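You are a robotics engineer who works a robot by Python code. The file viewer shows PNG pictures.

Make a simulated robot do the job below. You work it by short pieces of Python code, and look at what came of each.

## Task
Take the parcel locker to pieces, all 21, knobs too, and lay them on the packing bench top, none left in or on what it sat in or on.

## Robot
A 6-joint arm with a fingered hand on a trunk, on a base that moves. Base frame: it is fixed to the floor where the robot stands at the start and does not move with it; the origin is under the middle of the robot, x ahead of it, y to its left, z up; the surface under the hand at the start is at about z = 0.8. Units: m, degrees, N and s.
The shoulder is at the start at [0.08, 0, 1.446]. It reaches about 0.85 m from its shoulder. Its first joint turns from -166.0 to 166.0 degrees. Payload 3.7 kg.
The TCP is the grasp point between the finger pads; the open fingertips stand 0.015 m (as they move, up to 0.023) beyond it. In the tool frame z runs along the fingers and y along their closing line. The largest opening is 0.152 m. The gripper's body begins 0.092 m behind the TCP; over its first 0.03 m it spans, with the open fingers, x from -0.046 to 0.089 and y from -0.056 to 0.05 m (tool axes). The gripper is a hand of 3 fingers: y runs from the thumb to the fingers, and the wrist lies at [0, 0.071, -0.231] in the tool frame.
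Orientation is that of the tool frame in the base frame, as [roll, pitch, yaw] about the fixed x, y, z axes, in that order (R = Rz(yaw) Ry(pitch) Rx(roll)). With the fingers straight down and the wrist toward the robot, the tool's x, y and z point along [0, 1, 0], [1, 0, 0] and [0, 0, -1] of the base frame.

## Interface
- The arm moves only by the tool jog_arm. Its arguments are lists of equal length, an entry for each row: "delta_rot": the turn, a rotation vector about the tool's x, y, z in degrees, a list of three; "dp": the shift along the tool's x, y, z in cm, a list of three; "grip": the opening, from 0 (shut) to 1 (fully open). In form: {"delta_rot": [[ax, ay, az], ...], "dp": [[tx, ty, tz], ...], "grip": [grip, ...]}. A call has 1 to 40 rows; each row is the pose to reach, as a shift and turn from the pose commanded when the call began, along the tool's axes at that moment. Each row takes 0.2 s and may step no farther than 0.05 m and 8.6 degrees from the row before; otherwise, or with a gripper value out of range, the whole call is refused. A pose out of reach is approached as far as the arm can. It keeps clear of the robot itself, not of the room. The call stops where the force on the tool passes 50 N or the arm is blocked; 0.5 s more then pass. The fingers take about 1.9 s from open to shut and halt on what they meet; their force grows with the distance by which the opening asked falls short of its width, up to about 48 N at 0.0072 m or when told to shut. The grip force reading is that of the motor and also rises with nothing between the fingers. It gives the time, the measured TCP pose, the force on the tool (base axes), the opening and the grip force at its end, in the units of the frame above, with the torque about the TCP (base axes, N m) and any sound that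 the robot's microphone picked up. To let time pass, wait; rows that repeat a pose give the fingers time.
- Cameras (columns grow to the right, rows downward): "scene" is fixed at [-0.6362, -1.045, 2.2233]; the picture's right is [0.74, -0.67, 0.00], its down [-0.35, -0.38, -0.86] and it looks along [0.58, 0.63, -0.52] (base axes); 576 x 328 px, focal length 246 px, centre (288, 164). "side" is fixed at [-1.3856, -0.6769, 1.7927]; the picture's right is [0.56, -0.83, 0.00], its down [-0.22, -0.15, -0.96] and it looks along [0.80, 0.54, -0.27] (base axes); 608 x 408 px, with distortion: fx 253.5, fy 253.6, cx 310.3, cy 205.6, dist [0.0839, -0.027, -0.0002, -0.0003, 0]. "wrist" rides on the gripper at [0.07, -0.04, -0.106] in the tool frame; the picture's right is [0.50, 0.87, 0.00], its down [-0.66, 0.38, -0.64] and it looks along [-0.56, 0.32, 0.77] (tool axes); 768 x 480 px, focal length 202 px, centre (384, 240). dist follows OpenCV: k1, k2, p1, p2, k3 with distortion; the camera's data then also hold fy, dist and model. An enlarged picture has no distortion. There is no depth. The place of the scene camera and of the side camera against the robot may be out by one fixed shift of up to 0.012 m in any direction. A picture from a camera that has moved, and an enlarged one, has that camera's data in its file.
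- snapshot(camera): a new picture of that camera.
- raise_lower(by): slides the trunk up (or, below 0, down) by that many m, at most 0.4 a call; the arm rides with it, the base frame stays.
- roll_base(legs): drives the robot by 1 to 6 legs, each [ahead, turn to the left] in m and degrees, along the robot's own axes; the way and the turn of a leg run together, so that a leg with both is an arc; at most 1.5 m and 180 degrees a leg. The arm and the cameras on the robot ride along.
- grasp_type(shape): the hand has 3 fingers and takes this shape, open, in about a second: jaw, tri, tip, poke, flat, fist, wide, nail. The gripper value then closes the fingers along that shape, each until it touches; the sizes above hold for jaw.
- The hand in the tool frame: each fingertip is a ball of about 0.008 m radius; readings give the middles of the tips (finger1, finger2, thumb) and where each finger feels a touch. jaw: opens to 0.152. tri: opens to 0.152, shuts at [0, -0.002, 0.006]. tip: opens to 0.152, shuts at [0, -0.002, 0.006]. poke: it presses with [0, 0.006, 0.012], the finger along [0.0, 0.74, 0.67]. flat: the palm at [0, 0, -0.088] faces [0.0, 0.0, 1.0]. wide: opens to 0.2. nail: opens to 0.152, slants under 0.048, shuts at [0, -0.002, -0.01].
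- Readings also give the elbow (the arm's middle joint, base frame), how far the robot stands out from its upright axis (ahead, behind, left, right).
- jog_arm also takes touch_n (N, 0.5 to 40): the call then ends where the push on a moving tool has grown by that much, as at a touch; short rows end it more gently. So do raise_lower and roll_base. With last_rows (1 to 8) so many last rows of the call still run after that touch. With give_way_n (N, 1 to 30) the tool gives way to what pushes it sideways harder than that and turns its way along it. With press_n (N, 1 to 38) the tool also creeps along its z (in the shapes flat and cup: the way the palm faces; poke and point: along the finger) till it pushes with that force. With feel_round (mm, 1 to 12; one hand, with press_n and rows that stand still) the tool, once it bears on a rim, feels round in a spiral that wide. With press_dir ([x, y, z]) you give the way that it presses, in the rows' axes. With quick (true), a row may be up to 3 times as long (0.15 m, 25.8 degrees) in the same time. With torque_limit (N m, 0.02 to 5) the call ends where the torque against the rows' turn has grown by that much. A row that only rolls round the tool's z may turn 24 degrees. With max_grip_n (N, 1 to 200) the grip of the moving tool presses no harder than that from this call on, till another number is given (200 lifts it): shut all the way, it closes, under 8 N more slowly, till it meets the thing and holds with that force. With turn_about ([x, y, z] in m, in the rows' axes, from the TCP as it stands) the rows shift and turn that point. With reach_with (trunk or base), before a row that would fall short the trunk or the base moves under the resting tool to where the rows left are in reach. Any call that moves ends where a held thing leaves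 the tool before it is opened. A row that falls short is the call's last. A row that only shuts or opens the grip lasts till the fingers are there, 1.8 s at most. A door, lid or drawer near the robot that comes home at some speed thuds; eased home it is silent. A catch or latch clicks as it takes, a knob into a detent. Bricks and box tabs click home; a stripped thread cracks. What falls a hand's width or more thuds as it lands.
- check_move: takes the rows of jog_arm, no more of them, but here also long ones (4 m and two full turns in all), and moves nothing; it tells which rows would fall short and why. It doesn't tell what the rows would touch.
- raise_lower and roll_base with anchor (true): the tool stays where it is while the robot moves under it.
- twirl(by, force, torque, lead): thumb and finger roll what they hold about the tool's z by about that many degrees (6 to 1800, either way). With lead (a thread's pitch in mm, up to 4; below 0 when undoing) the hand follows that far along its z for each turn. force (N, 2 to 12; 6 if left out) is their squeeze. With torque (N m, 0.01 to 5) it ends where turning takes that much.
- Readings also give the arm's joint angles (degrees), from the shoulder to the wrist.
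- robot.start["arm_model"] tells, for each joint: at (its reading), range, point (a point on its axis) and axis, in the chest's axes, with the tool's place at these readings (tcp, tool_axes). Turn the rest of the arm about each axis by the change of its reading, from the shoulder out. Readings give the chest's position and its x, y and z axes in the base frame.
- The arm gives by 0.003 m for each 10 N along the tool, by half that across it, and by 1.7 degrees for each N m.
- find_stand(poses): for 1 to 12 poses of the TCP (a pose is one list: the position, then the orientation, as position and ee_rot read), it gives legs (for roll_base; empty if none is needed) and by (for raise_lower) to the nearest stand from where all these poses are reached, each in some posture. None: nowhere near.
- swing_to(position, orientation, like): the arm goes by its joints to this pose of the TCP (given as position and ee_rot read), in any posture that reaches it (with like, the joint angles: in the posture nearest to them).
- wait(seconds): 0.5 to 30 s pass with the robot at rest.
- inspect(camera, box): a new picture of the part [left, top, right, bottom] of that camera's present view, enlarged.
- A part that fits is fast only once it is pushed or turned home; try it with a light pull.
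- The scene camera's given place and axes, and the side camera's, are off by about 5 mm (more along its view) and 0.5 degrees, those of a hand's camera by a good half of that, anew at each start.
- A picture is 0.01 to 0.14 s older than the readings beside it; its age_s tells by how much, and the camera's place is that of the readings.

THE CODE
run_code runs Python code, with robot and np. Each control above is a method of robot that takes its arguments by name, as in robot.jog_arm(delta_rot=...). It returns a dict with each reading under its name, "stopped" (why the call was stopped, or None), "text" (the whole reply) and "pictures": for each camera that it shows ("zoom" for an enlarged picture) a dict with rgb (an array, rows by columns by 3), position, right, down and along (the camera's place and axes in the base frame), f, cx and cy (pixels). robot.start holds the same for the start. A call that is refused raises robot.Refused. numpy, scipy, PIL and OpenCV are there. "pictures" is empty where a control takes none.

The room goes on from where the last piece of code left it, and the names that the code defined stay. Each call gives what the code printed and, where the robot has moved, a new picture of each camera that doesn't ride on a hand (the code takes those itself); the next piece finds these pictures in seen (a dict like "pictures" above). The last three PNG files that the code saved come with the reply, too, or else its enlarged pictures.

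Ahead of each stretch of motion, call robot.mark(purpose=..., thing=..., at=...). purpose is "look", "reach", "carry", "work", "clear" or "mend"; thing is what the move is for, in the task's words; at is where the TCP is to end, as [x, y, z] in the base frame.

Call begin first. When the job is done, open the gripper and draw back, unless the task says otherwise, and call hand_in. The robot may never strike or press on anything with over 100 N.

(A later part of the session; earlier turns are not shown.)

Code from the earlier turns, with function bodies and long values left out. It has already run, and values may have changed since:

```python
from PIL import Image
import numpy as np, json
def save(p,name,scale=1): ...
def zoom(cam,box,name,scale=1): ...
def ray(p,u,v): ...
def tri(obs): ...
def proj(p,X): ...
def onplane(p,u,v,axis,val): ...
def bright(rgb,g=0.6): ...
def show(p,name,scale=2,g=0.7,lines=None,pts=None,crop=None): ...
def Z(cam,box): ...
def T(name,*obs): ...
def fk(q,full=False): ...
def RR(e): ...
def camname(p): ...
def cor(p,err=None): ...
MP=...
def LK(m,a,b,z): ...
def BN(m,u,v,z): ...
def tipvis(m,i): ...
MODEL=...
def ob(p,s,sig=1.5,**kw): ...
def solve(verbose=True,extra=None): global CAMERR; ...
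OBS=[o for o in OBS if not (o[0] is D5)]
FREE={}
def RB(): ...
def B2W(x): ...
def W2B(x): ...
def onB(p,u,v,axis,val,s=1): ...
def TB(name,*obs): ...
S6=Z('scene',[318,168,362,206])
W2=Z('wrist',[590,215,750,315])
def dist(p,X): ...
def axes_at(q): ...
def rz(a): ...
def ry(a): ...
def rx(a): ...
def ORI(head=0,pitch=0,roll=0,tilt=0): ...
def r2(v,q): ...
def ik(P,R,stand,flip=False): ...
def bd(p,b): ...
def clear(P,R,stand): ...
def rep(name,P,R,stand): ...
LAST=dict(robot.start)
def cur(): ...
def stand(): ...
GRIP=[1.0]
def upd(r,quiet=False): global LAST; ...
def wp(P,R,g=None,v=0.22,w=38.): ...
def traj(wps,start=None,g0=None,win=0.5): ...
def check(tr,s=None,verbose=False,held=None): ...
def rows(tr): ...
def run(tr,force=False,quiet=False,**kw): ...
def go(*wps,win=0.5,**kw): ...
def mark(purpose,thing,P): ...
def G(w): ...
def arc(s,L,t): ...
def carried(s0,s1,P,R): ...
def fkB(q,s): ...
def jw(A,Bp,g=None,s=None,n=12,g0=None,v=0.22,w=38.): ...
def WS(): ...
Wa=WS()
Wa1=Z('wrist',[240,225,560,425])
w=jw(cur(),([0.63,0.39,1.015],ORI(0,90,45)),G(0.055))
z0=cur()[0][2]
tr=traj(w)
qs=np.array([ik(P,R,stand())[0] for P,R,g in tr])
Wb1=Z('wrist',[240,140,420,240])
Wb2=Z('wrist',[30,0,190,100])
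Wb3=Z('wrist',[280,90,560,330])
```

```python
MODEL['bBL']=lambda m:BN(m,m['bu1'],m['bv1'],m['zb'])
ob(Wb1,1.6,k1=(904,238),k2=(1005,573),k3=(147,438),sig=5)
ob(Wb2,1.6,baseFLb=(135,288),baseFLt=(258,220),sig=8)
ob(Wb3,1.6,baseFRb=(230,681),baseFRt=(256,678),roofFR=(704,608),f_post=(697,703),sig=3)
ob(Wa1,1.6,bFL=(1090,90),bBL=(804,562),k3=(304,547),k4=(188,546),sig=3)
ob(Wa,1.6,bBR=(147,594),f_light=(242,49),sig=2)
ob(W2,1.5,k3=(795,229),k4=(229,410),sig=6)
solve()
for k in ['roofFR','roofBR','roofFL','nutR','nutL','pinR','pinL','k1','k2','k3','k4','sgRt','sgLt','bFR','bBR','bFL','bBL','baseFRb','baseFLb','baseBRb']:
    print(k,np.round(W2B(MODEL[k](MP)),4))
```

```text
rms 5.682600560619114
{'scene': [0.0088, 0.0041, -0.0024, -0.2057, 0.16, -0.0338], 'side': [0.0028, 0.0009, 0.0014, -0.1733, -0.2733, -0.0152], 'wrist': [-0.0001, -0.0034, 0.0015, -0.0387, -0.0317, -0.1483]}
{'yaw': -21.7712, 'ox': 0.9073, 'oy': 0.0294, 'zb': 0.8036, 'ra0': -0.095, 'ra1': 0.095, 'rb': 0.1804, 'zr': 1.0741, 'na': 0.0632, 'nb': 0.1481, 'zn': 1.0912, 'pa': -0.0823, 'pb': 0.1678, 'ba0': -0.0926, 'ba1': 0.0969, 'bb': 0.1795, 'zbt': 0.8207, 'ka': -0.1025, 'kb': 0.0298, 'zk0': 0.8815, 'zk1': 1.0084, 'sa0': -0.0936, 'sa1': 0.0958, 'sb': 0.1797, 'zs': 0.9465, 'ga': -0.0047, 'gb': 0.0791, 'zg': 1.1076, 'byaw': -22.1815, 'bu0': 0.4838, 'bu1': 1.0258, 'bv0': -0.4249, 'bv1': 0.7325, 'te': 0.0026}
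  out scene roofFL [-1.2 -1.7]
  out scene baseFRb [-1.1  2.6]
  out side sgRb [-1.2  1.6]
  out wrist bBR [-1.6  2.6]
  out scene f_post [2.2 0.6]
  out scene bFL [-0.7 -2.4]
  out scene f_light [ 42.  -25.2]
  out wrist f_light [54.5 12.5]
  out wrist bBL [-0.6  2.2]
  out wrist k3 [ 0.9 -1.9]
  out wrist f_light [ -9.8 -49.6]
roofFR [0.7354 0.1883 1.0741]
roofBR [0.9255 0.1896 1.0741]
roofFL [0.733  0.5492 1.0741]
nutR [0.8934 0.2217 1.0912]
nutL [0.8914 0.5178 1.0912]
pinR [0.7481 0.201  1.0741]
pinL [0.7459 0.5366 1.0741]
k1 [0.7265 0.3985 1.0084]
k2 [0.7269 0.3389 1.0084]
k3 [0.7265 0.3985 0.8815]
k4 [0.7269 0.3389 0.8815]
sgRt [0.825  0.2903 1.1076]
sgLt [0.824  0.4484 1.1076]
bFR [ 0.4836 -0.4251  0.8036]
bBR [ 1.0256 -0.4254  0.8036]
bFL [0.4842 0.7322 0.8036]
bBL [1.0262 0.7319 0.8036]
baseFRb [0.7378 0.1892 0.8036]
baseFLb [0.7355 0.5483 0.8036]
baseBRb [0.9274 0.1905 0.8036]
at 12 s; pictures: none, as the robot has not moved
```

```python
OBS=[o for o in OBS if not (o[0] is Wa and o[1]=='f_light')]
FREE.pop('f_light')
solve()
for k in ['roofFR','roofBR','roofFL','nutR','nutL','pinR','pinL','k1','k2','k3','k4','sgRt','sgLt','bFR','bBR','bFL','bBL','baseFRb','baseFLb','baseBRb']:
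    print(k,np.round(W2B(MODEL[k](MP)),4))
print(W2B(FREE['f_line']),W2B(FREE['f_post']))
print([np.round(onB(Wb1,u,v,0,W2B(MODEL['k1'](MP))[0],1.6),4) for u,v in [(826,238),(984,238),(904,316),(904,238)]])
```

```text
rms 0.6506809357018308
{'scene': [0.0082, 0.0023, 0.0006, -0.2533, 0.201, 0.0705], 'side': [0.0011, 0.0021, 0.0069, -0.1548, -0.1854, 0.004], 'wrist': [-0.0008, -0.004, 0.0023, -0.2397, 0.048, -0.1378]}
{'yaw': -21.9018, 'ox': 0.9071, 'oy': 0.0287, 'zb': 0.8038, 'ra0': -0.0948, 'ra1': 0.0948, 'rb': 0.1802, 'zr': 1.0738, 'na': 0.063, 'nb': 0.1479, 'zn': 1.0908, 'pa': -0.0821, 'pb': 0.1676, 'ba0': -0.0923, 'ba1': 0.0966, 'bb': 0.1792, 'zbt': 0.8208, 'ka': -0.1024, 'kb': 0.0298, 'zk0': 0.8814, 'zk1': 1.008, 'sa0': -0.0934, 'sa1': 0.0956, 'sb': 0.1794, 'zs': 0.9464, 'ga': -0.0047, 'gb': 0.079, 'zg': 1.1071, 'byaw': -22.2405, 'bu0': 0.4836, 'bu1': 1.025, 'bv0': -0.4231, 'bv1': 0.7327, 'te': 0.0024}
  out scene baseFRb [-0.9  2.4]
  out wrist bBR [-1.8  1.8]
  out scene bFL [-0.7 -2.4]
  out wrist k3 [ 0.7 -2.3]
  out wrist k4 [ 0.7 -2. ]
roofFR [0.7352 0.188  1.0738]
roofBR [0.9249 0.1888 1.0738]
roofFL [0.7337 0.5483 1.0738]
nutR [0.893  0.221  1.0908]
nutL [0.8917 0.5167 1.0908]
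pinR [0.7479 0.2006 1.0738]
pinL [0.7464 0.5359 1.0738]
k1 [0.7267 0.3979 1.008 ]
k2 [0.727  0.3383 1.008 ]
k3 [0.7267 0.3979 0.8814]
k4 [0.727  0.3383 0.8814]
sgRt [0.8249 0.2896 1.1071]
sgLt [0.8242 0.4475 1.1071]
bFR [ 0.4829 -0.4239  0.8038]
bBR [ 1.0244 -0.4247  0.8038]
bFL [0.4847 0.7319 0.8038]
bBL [1.0262 0.7311 0.8038]
baseFRb [0.7377 0.189  0.8038]
baseFLb [0.7362 0.5473 0.8038]
baseBRb [0.9267 0.1898 0.8038]
[0.97329058 0.36268056 1.13717967] [ 1.01825626 -0.4146174   1.09465944]
[array([0.7267, 0.4005, 0.997 ]), array([0.7267, 0.3946, 1.0193]), array([0.7267, 0.3862, 1.0045]), array([0.7267, 0.3976, 1.008 ])]
at 12 s; pictures: none, as the robot has not moved
```

```python
KN={1:[0.7265,0.3978,1.008],2:[0.7268,0.3383,1.008],3:[0.7265,0.3978,0.8812],4:[0.7268,0.3383,0.8812]}
RK=ORI(0,90,45)
mark('reach','knob of door 1',KN[1])
P=np.array(KN[1])
go(wp(P-[0.035,0,0],RK,G(0.042),v=0.15),wp(P,RK,v=0.06))
Wc=WS();show(cor(Wc),'a.png',1.6,pts=[MODEL['k1'](MP)])
show(Z('scene',[300,160,350,200]),'b.png')
print(LAST['text'])
```

```text
rows 8 OK lo [ 25  17  95  -4 -70  51] hi [ 31  29 116   2 -60  56] step [2 3 5 1 3 1] dmax 0.464 clr 0.075 h0/locker @ 7
t 13.6 P [0.7264 0.3983 1.0089] z [ 1.    -0.005 -0.002] y [-0.002 -0.707  0.707] F [ 0.1 -0.3  0.5] M [-0.01  0.03  0.01] w 0.0417 ff 0.0 q [ 30  29  95   1 -61  52] stand [ 0.078  0.068 59.756  1.226] stopped None ["joints allow a turn about the tool's z of: [60.0, -250.0]"]
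time: 13.6
position: [0.823, 0.095, 1.0089]
ee_rot: [90.2, -45.0, 67.4]
force: [0.0, -0.3, 0.5]
moment: [0.0, 0.03, 0.01]
width: 0.0417
finger_force: 0.0
shape: tip
fingertips: [[0.0253, 0.0146, 0.0062], [-0.0245, 0.0151, 0.0056], [-0.0002, -0.0289, 0.0058]]
joint angles: [30.4, 28.8, 0.0, 94.8, 1.2, -60.8, 51.5]
elbow: [0.3566, 0.1061, 0.9425]
joints allow a turn about the tool's z of: [60.0, -250.0]
trunk travel left (down, up): [-0.586, 0.254]
robot x, y, heading: [0.0963, 0.0373, 37.5]
stands out: [0.645, 0.268, 0.304, 0.424]
chest position: [0.0979, 0.0339, 1.2259]
chest axes: [[0.7922, 0.6102, -0.0001], [-0.6102, 0.7922, 0.0001], [0.0001, -0.0001, 1.0]]
at 14 s; pictures: scene, side, a.png, b.png
```

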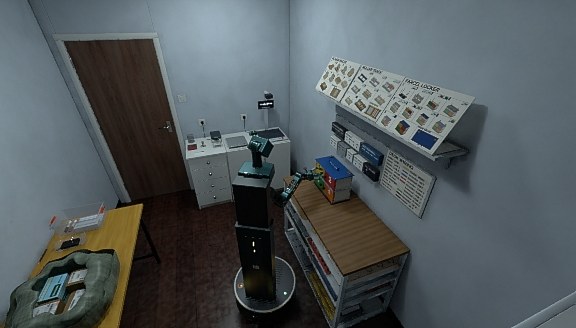

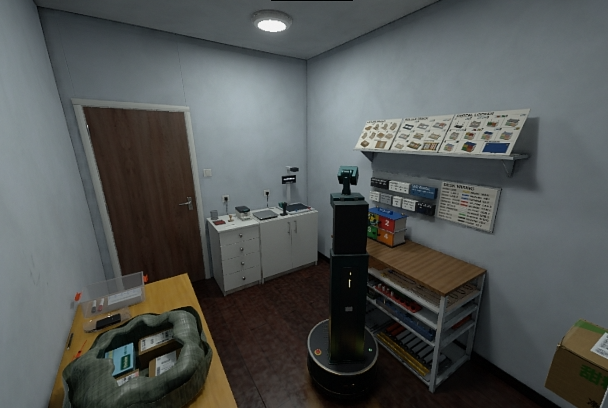

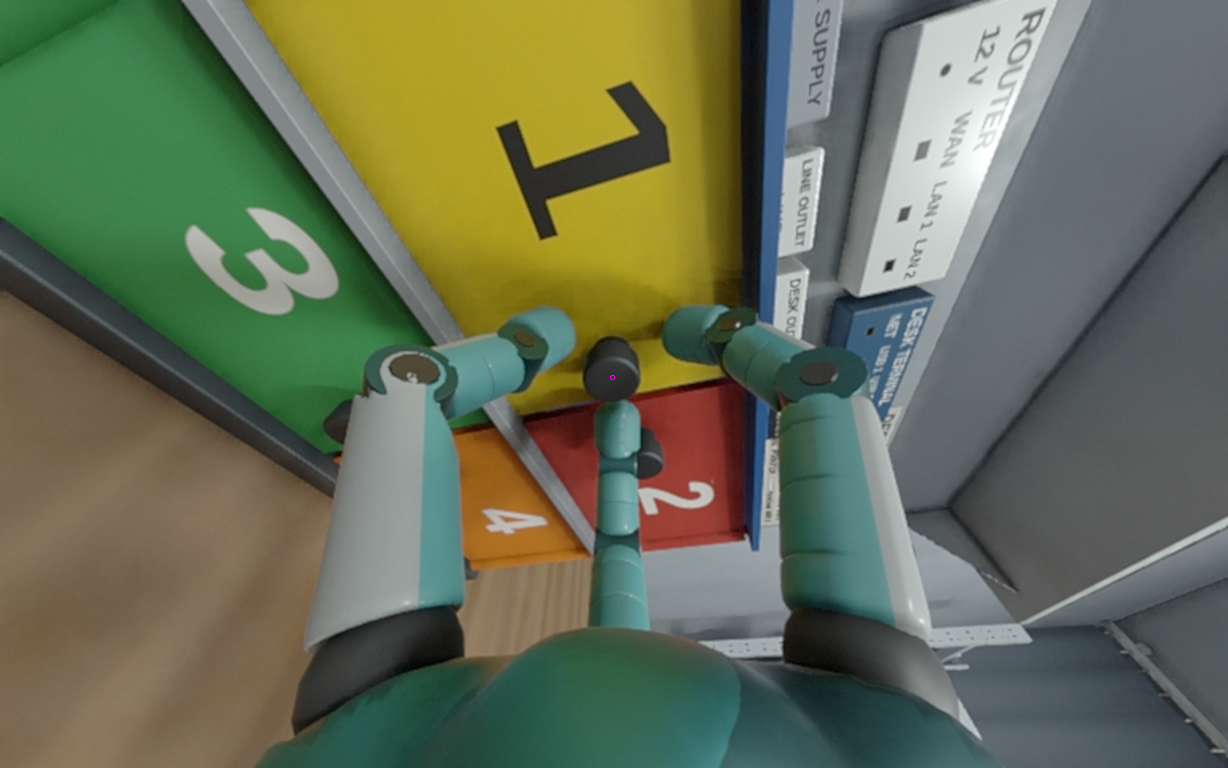

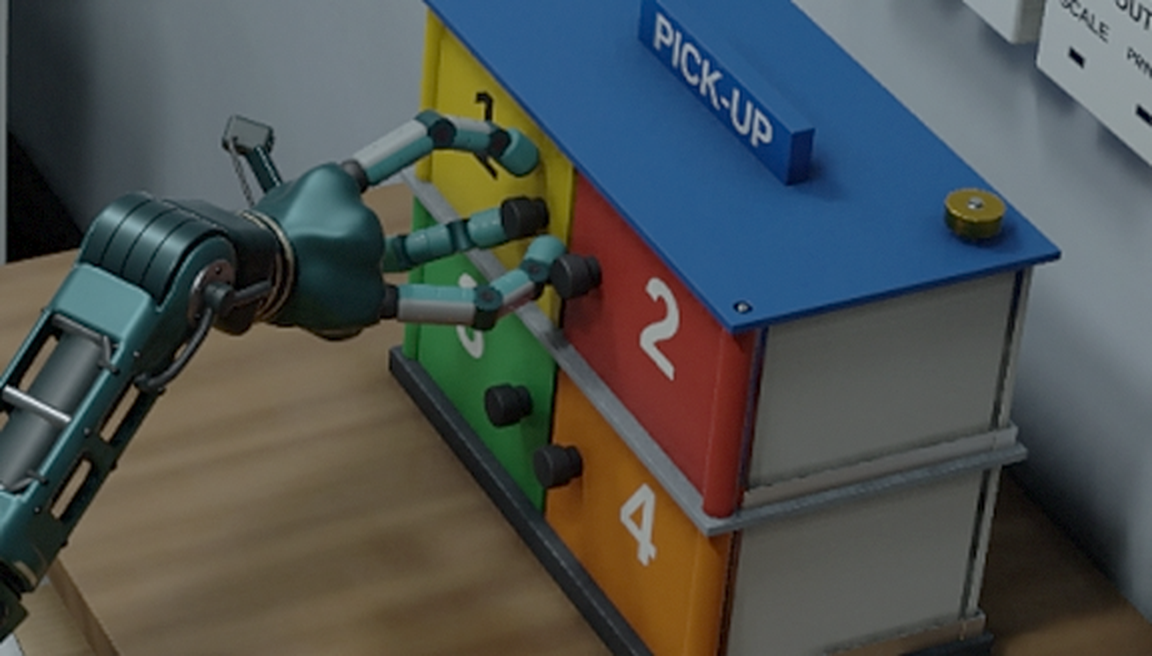

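```python
Wc1=Z('wrist',[320,170,450,290])
mark('work','knob of door 1',KN[1])
r=upd(robot.twirl(by=-180,force=8,lead=-1.5));print(r['text'])
Wc2=Z('wrist',[320,170,450,290]);show(Wc1,'a.png',1.2);show(Wc2,'b.png',1.2)
show(Z('scene',[300,160,350,200]),'c.png')
```

```text
t 30.5 P [0.7199 0.3993 1.0071] z [ 1.     0.002 -0.005] y [-0.003  0.967 -0.254] F [ 0.8  0.1 -2.1] M [ 0.03 -0.03 -0.04] w 0.0203 ff 5.6 q [ 18  37  65 -97 -79 -21] stand [ 0.078  0.068 59.756  1.226] stopped it has come off its thread and is still held ['touch: [[0.0093, 0.0061, 0.0062], [-0.0097, 0.0061, 0.006], [-0.0006, -0.0114, 0.007]]', 'fingers rolled: -180.0', 'strokes: 3', 'stopped: it has come off its thread and is still held']
time: 30.5
position: [0.8173, 0.0984, 1.0071]
ee_rot: [-91.1, 75.3, -113.1]
force: [0.8, -0.2, -2.1]
moment: [0.02, -0.04, -0.04]
width: 0.0203
finger_force: 5.6
shape: tip
fingertips: [[0.014, 0.0076, 0.0045], [-0.0155, 0.0092, 0.0065], [-0.0008, -0.0181, 0.007]]
touch: [[0.0093, 0.0061, 0.0062], [-0.0097, 0.0061, 0.006], [-0.0006, -0.0114, 0.007]]
joint angles: [18.0, 36.8, 0.0, 64.6, -97.3, -79.2, -21.4]
elbow: [0.3808, 0.1614, 0.9741]
trunk travel left (down, up): [-0.586, 0.254]
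robot x, y, heading: [0.0963, 0.0373, 37.5]
stands out: [0.641, 0.268, 0.304, 0.414]
chest position: [0.098, 0.0337, 1.2259]
chest axes: [[0.7922, 0.6102, -0.0001], [-0.6102, 0.7922, 0.0003], [0.0003, -0.0002, 1.0]]
fingers rolled: -180.0
strokes: 3
stopped: it has come off its thread and is still held
at 30 s; pictures: scene, side, a.png, b.png, c.png
```

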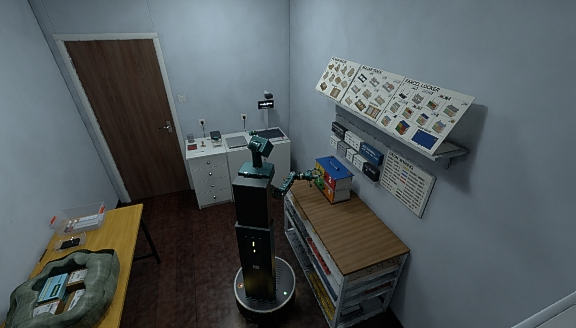

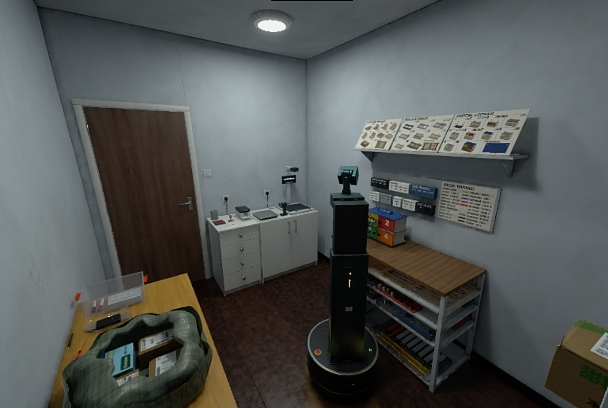

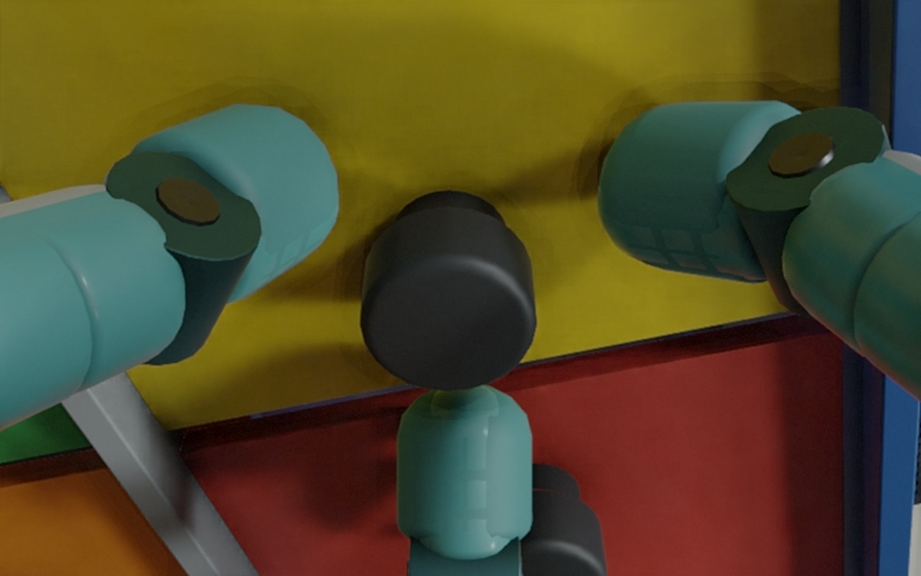

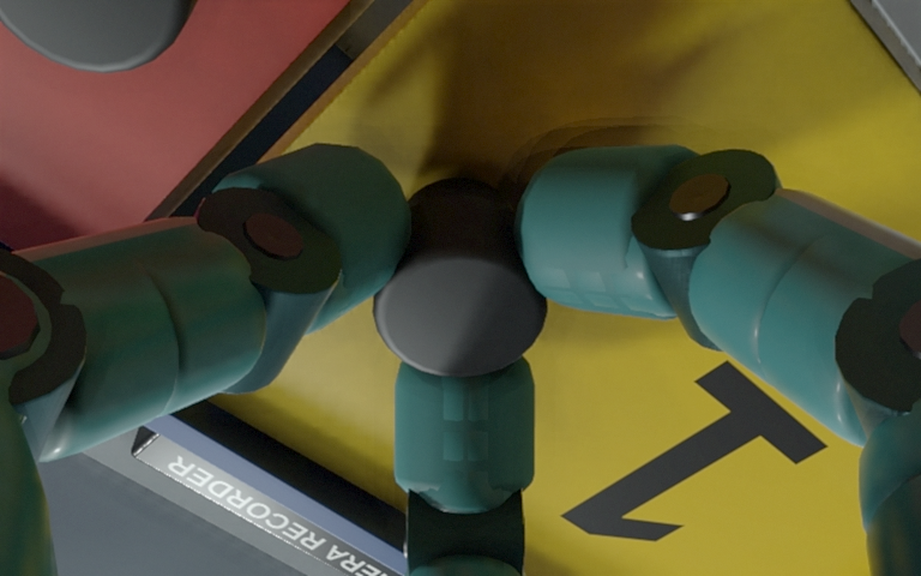

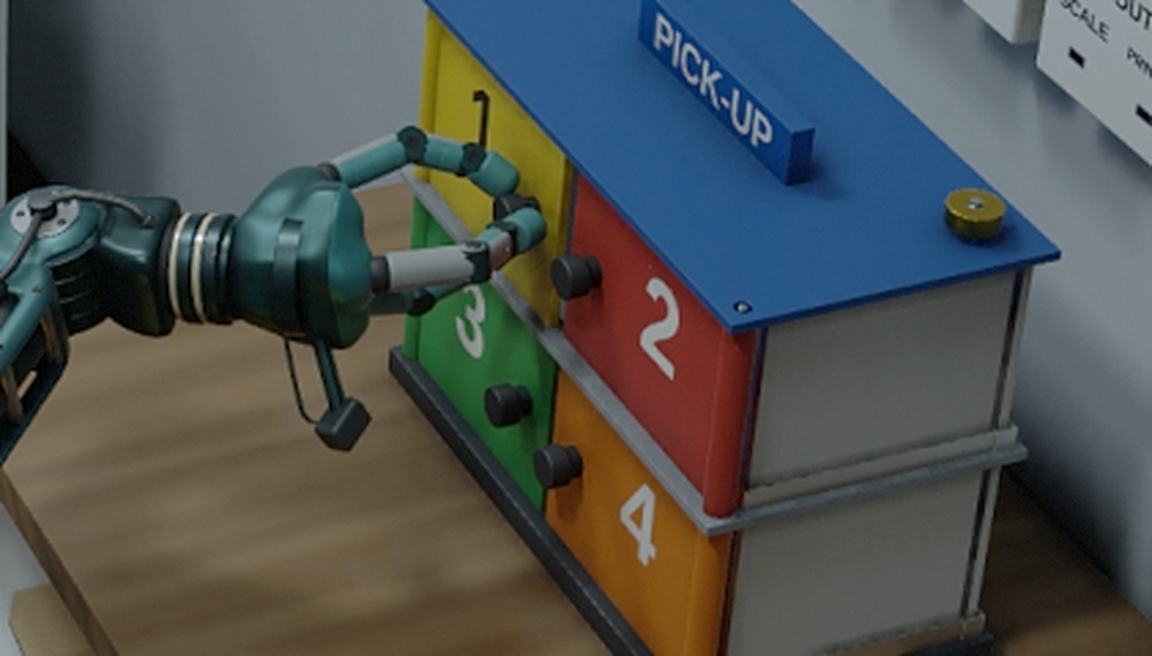

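```python
Wd=WS();show(Wd,'a.png',1.6)
show(Z('scene',[314,169,332,182]),'b.png')
show(Z('side',[368,210,395,232]),'c.png')
```

```text
at 30 s; pictures: a.png, b.png, c.png
```

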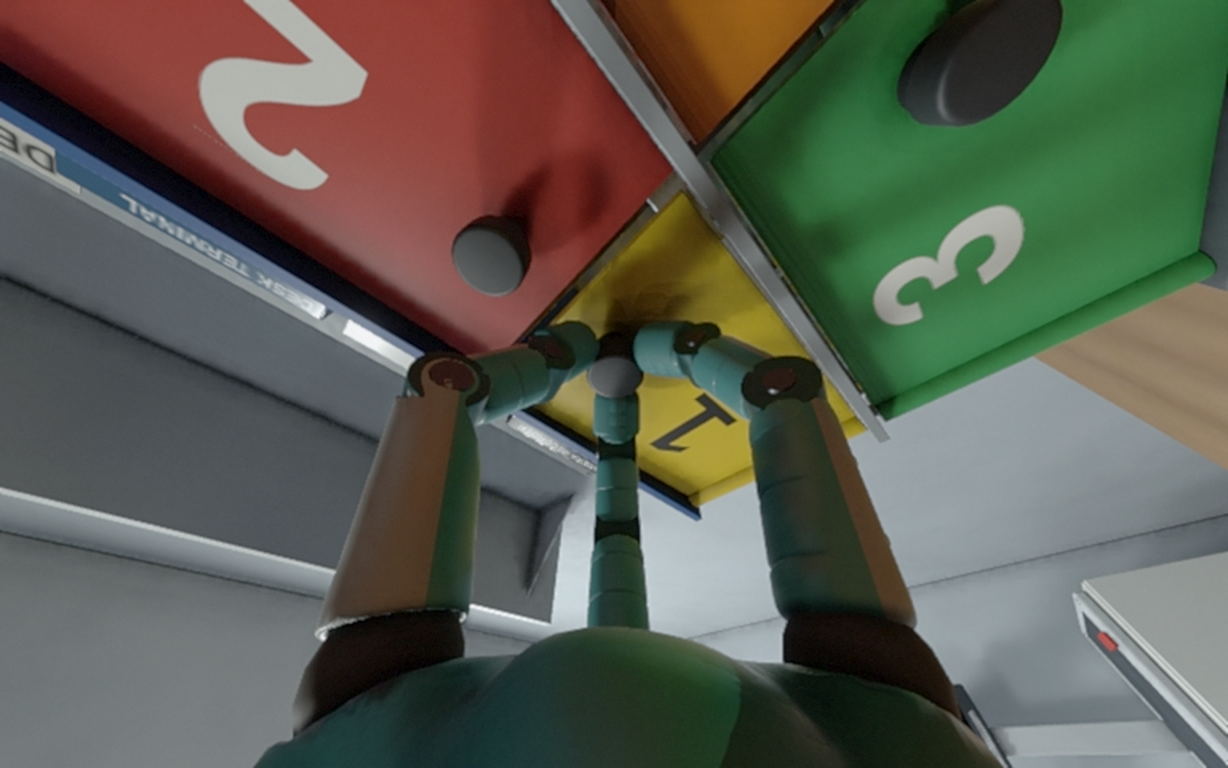

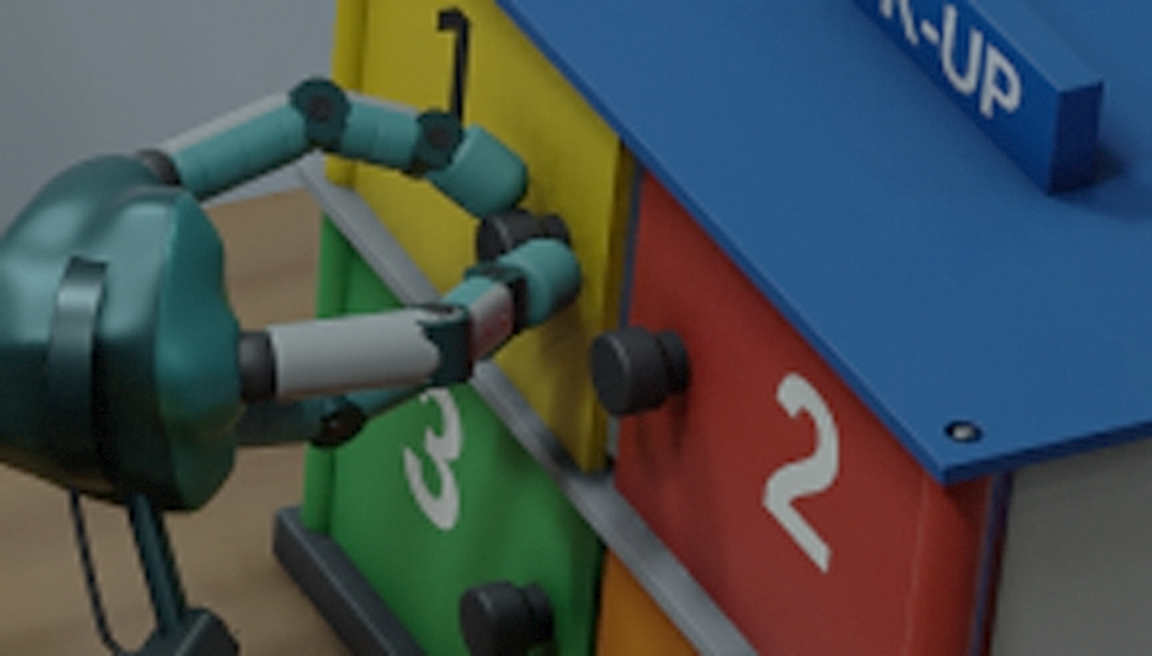

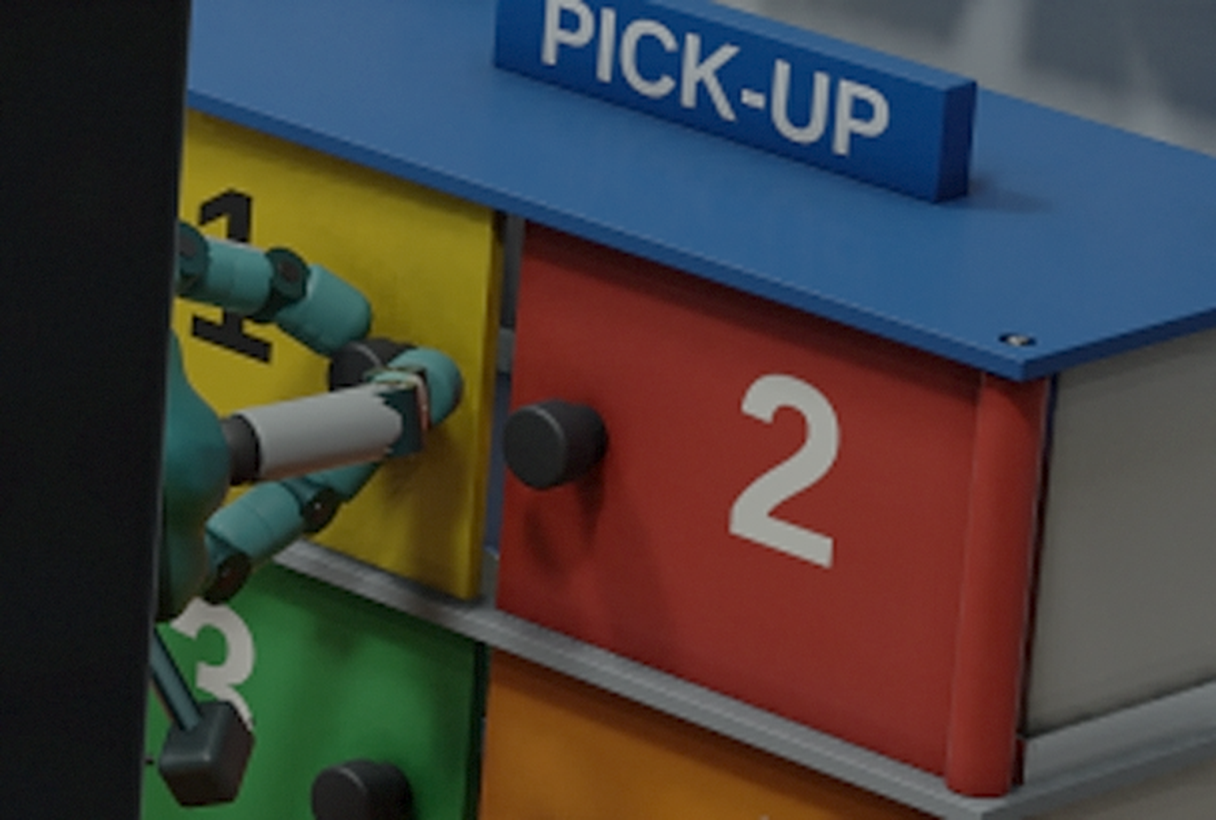

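```python
Wd1=Z('wrist',[300,100,480,300]);show(Wd1,'a.png',1.6)
show(Wc,'b.png',4,crop=[240,30,490,280])
show(Wd,'c.png',4,crop=[300,100,560,340])
```

```text
at 30 s; pictures: a.png, b.png, c.png
```

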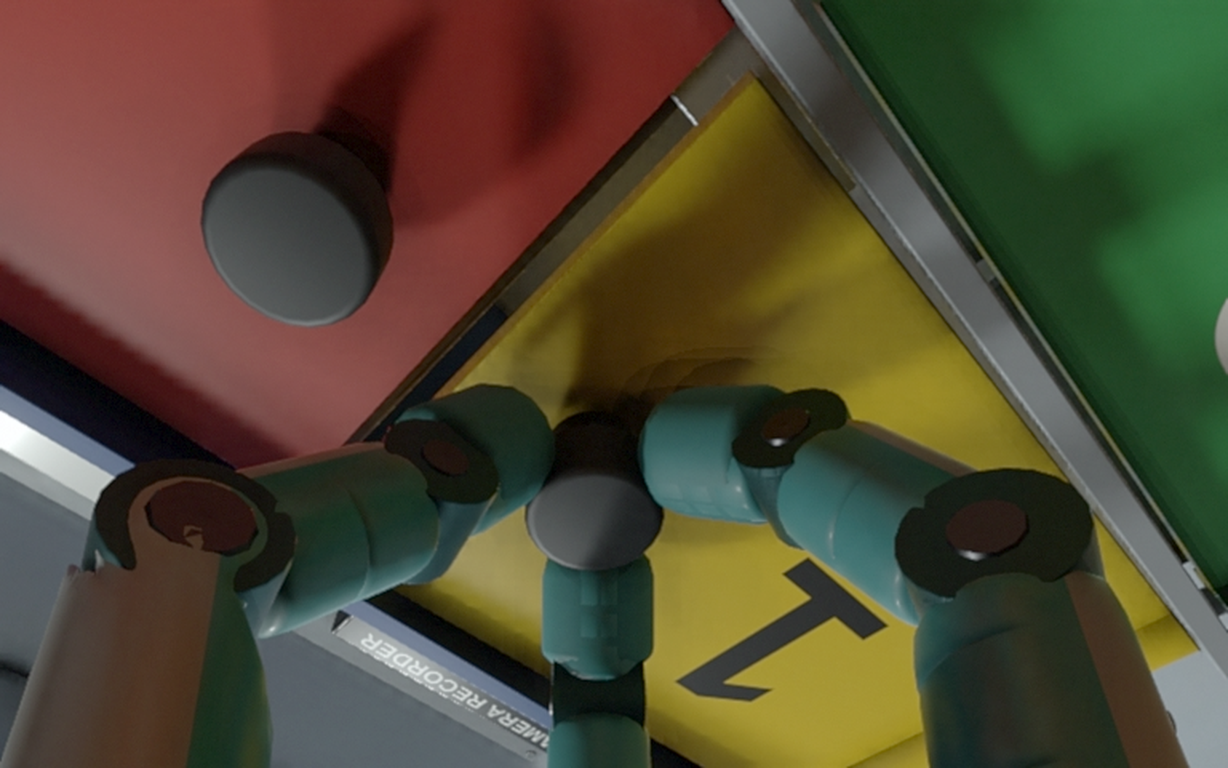

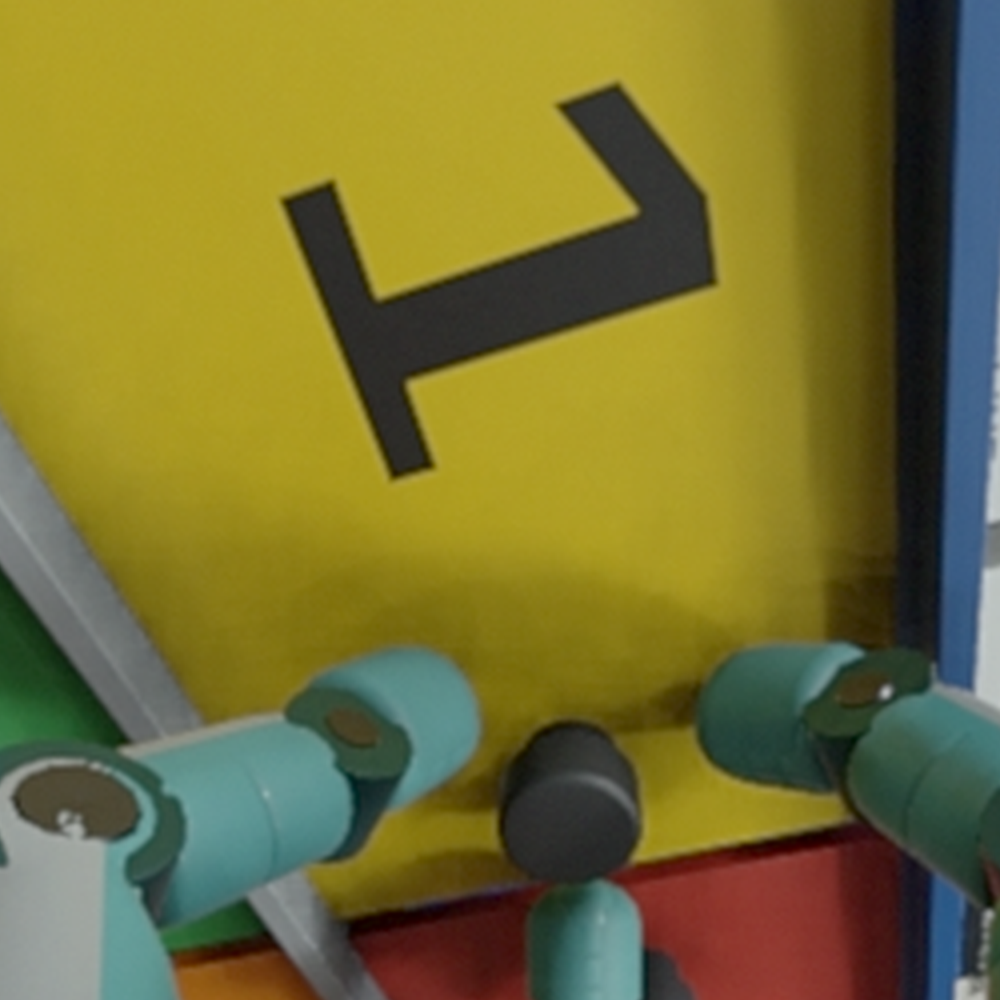

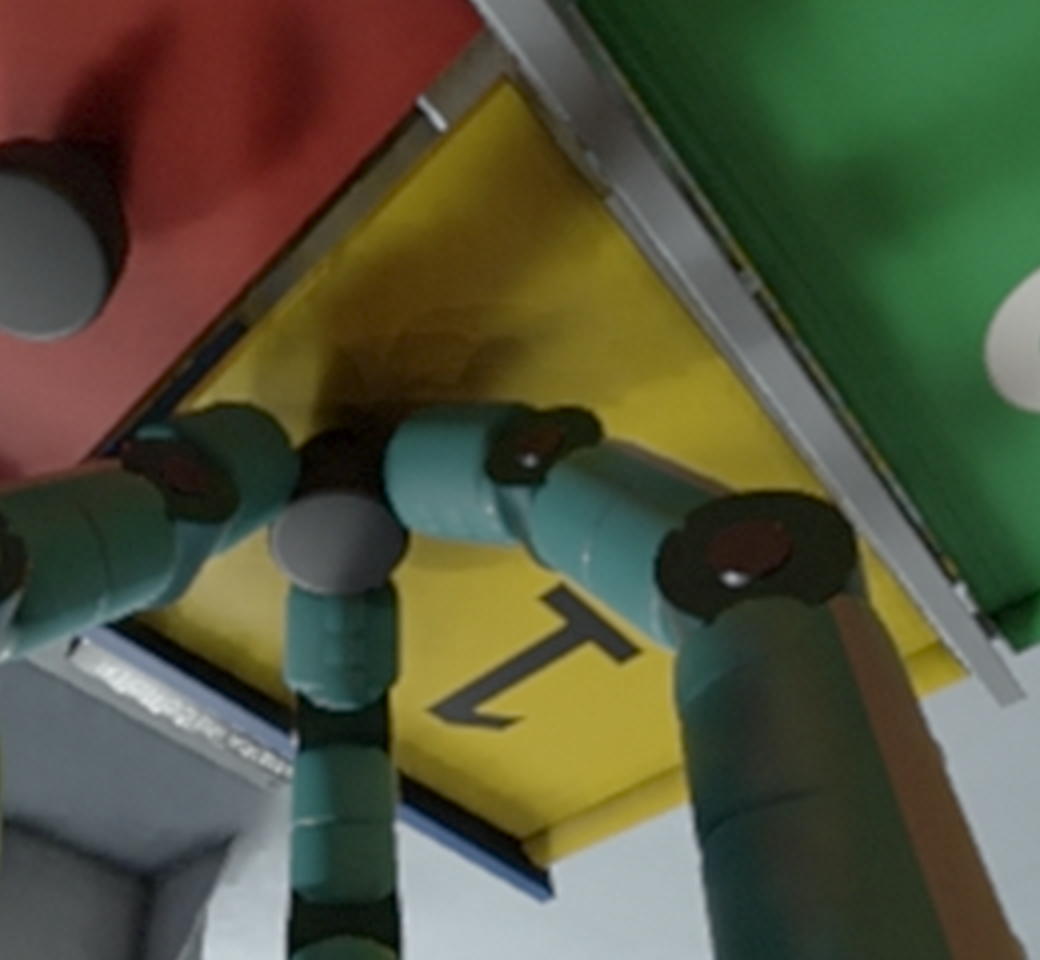

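```python
def ease(total,step):
    "cumulative angles with soft start and end"
    n=int(np.ceil(abs(total)/step))+2;w=np.ones(n);w[0]=w[-1]=0.35
    if n>4: w[1]=w[-2]=0.8
    return np.cumsum(w)/w.sum()*total
def roll(total,g=None,dz=0.,step=20,pre=None,post=None,quiet=False,**kw):
    "pure roll about the tool's z; pre/post: grip rows before and after"
    g=GRIP[0] if g is None else g
    a=ease(total,step);P,R=cur()
    tr=[(P+R[:,2]*dz*x/total,R@rz(x),g) for x in a]
    if not check(tr): raise RuntimeError('roll not ok')
    dr=[[0,0,float(x)] for x in a];dp=[[0,0,float(100*dz*x/total)] for x in a];gs=[g]*len(a)
    if pre is not None: dr=[[0,0,0]]+dr;dp=[[0,0,0]]+dp;gs=[pre]+gs
    if post is not None: dr+=[dr[-1]];dp+=[dp[-1]];gs+=[post]
    r=upd(robot.jog_arm(delta_rot=dr,dp=dp,grip=gs,**kw),quiet);GRIP[0]=gs[-1];return r
def grip(g,n=1,**kw):
    r=upd(robot.jog_arm(delta_rot=[[0,0,0]]*n,dp=[[0,0,0]]*n,grip=[g]*n,**kw));GRIP[0]=g;return r
P,R=cur()
for a in (-60,-45,0,100,180,195,210): rep(str(a),P,R@rz(a),stand())
r=roll(195,g=G(0.034),pre=G(0.034),post=0.0,max_grip_n=10);print(LAST['fingertips'])
```

```text
-60            [  23   30   66 -133  -55  -48] d 0.546 ez 0.95 clr 0.081 h0/locker 
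-45            [  21   32   64 -125  -63  -41] d 0.551 ez 0.96 clr 0.081 h0/locker 
0              [ 18  37  64 -97 -79 -21] d 0.549 ez 0.97 clr 0.081 h0/locker 
100            [ 24  34  90 -29 -82  26] d 0.481 ez 0.96 clr 0.081 h0/locker 
180            [ 32  24  95  18 -40  63] d 0.464 ez 0.93 clr 0.081 h0/locker 
195            [ 33  23  93  28 -29  66] d 0.471 ez 0.93 clr 0.081 h0/locker 
210            [ 32  22  90  43 -17  62] d 0.481 ez 0.92 clr 0.081 h0/locker 
rows 12 OK lo [ 18  23  65 -93 -86 -18] hi [ 33  38  96  28 -29  66] step [ 2  2  5 13 13 10] dmax 0.547 clr 0.081 h0/locker @ 0
t 35.4 P [0.7203 0.399  1.0067] z [ 1.    -0.003 -0.006] y [-0.003 -1.    -0.004] F [0.  0.4 0.2] M [-0.    0.01 -0.03] w 0.0169 ff 6.8 q [ 32  23  93  27 -29  66] stand [ 0.078  0.069 59.756  1.226] stopped None ['touch: [[0.0104, 0.0061, 0.0073], [-0.0107, 0.006, 0.007], [-0.0001, -0.0114, 0.0076]]', "joints allow a turn about the tool's z of: [20.0, -300.0]"]
[[0.016, 0.0088, 0.0068], [-0.0159, 0.0089, 0.0071], [-0.0001, -0.0173, 0.0074]]
at 35 s; pictures: scene, side
```

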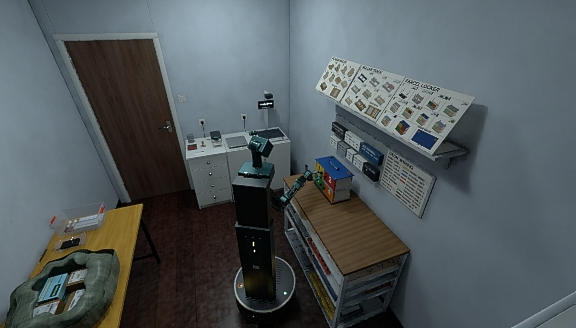

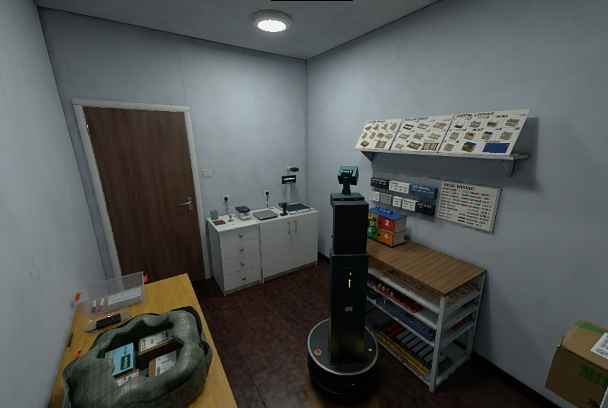

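```python
We1=Z('wrist',[300,130,470,290]);Se1=Z('scene',[314,169,332,182]);De1=Z('side',[368,210,395,232])
r=roll(-270,step=18);print(LAST['fingertips'])
We2=Z('wrist',[300,130,470,290]);Se2=Z('scene',[314,169,332,182]);De2=Z('side',[368,210,395,232])
def pair(ps,name,scale=1.0,g=0.7,vert=False):
    ims=[Image.fromarray(bright(p['rgb'],g)) for p in ps];ims=[i.resize((int(i.width*scale),int(i.height*scale)),Image.LANCZOS) for i in ims]
    if vert:
        o=Image.new('RGB',(max(i.width for i in ims),sum(i.height for i in ims)));y=0
        for i in ims:o.paste(i,(0,y));y+=i.height
    else:
        o=Image.new('RGB',(sum(i.width for i in ims),max(i.height for i in ims)));x=0
        for i in ims:o.paste(i,(x,0));x+=i.width
    o.save(name)
pair([We1,We2],'a.png');pair([Se1,Se2],'b.png',1.3);pair([De1,De2],'c.png',1.2)
```

```text
rows 17 OK lo [  18   24   62 -141  -86  -54] hi [ 32  38  96  23 -33  65] step [ 2  3  5 12 12  9] dmax 0.554 clr 0.081 h0/locker @ 16
t 39.3 P [0.7197 0.3988 1.0074] z [ 1.     0.004 -0.009] y [-0.009  0.003 -1.   ] F [-0.8 -1.4  0.3] M [ 0.11  0.03 -0.02] w 0.0163 ff 10.0 q [  24   28   70 -141  -45  -54] stand [ 0.078  0.068 59.764  1.226] stopped None ['touch: [[0.0097, 0.0046, 0.0059], [-0.0089, 0.0048, 0.0061], [-0.0008, -0.012, 0.0062]]', "joints allow a turn about the tool's z of: [290.0, -30.0]"]
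[[0.0136, 0.0084, 0.0046], [-0.0126, 0.0074, 0.0054], [0.0002, -0.015, 0.0065]]
at 39 s; pictures: scene, side, a.png, b.png, c.png
```

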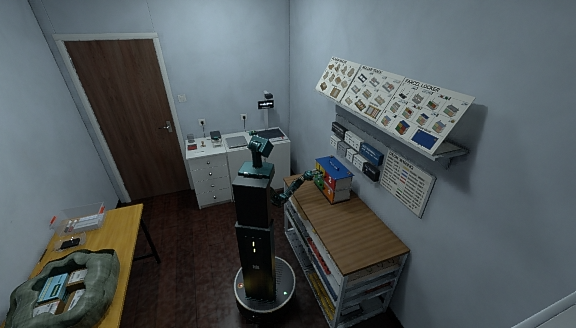

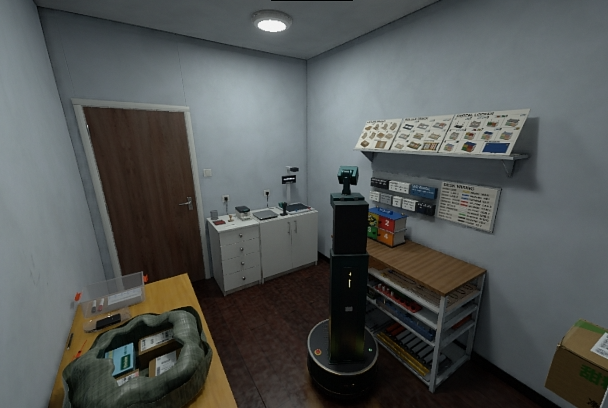

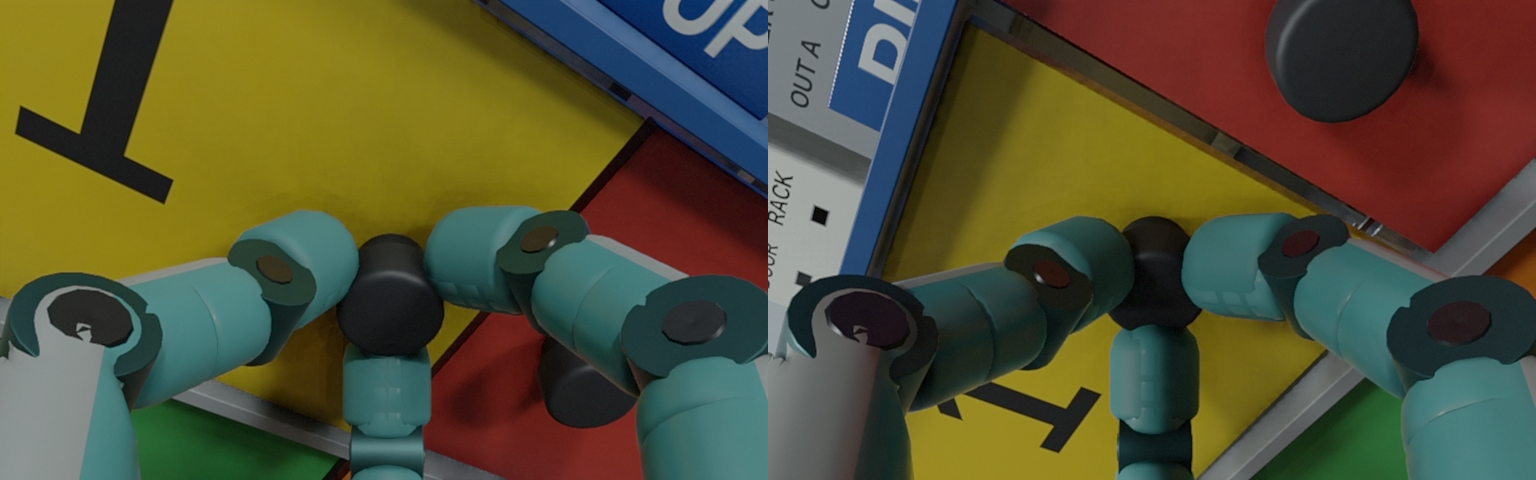

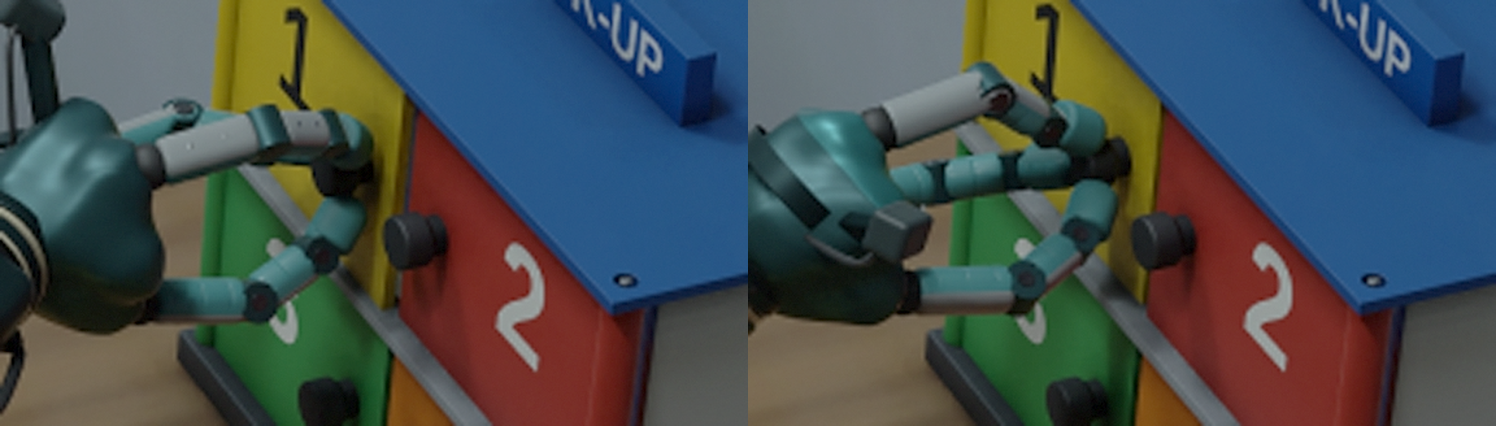

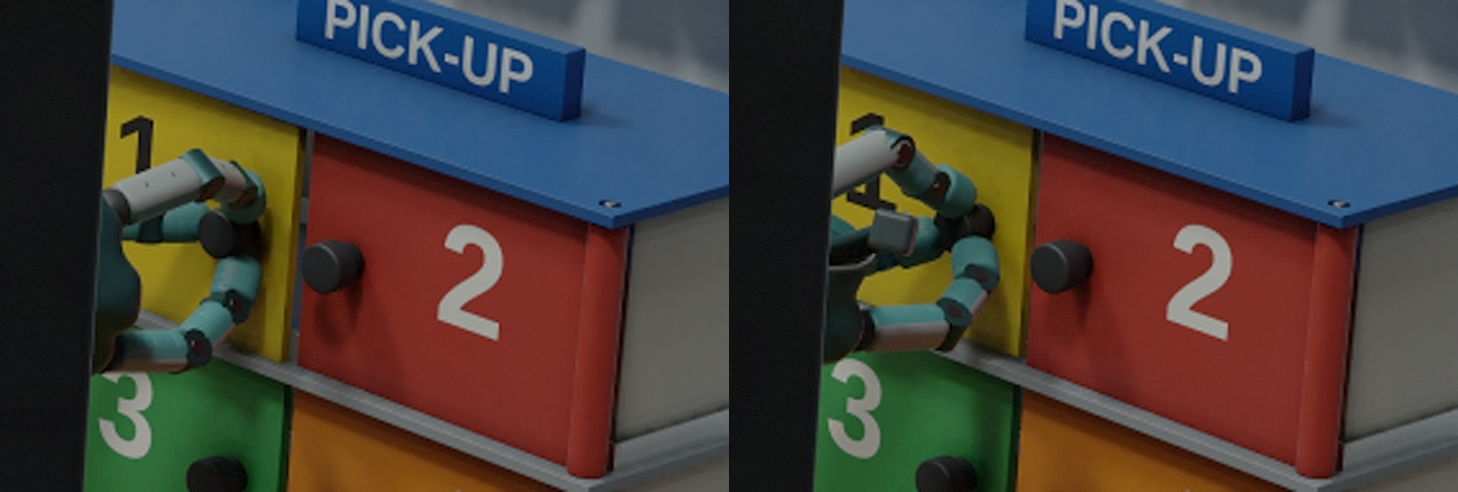

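```python
S6b=Z('scene',[318,168,362,206])
def crop(p,b): q=dict(p);q['rgb']=p['rgb'][b[1]:b[3],b[0]:b[2]];q['cx']=p['cx']-b[0];q['cy']=p['cy']-b[1];return q
b=[95,10,185,100]
pair([crop(S6,b),crop(S6b,b)],'a.png',8,g=0.5)
pair([Z('wrist',[360,190,410,250])],'b.png',1.5,g=0.45)
pair([Z('side',[374,215,386,226])],'c.png',1.5,g=0.45)
```

```text
at 39 s; pictures: a.png, b.png, c.png
```

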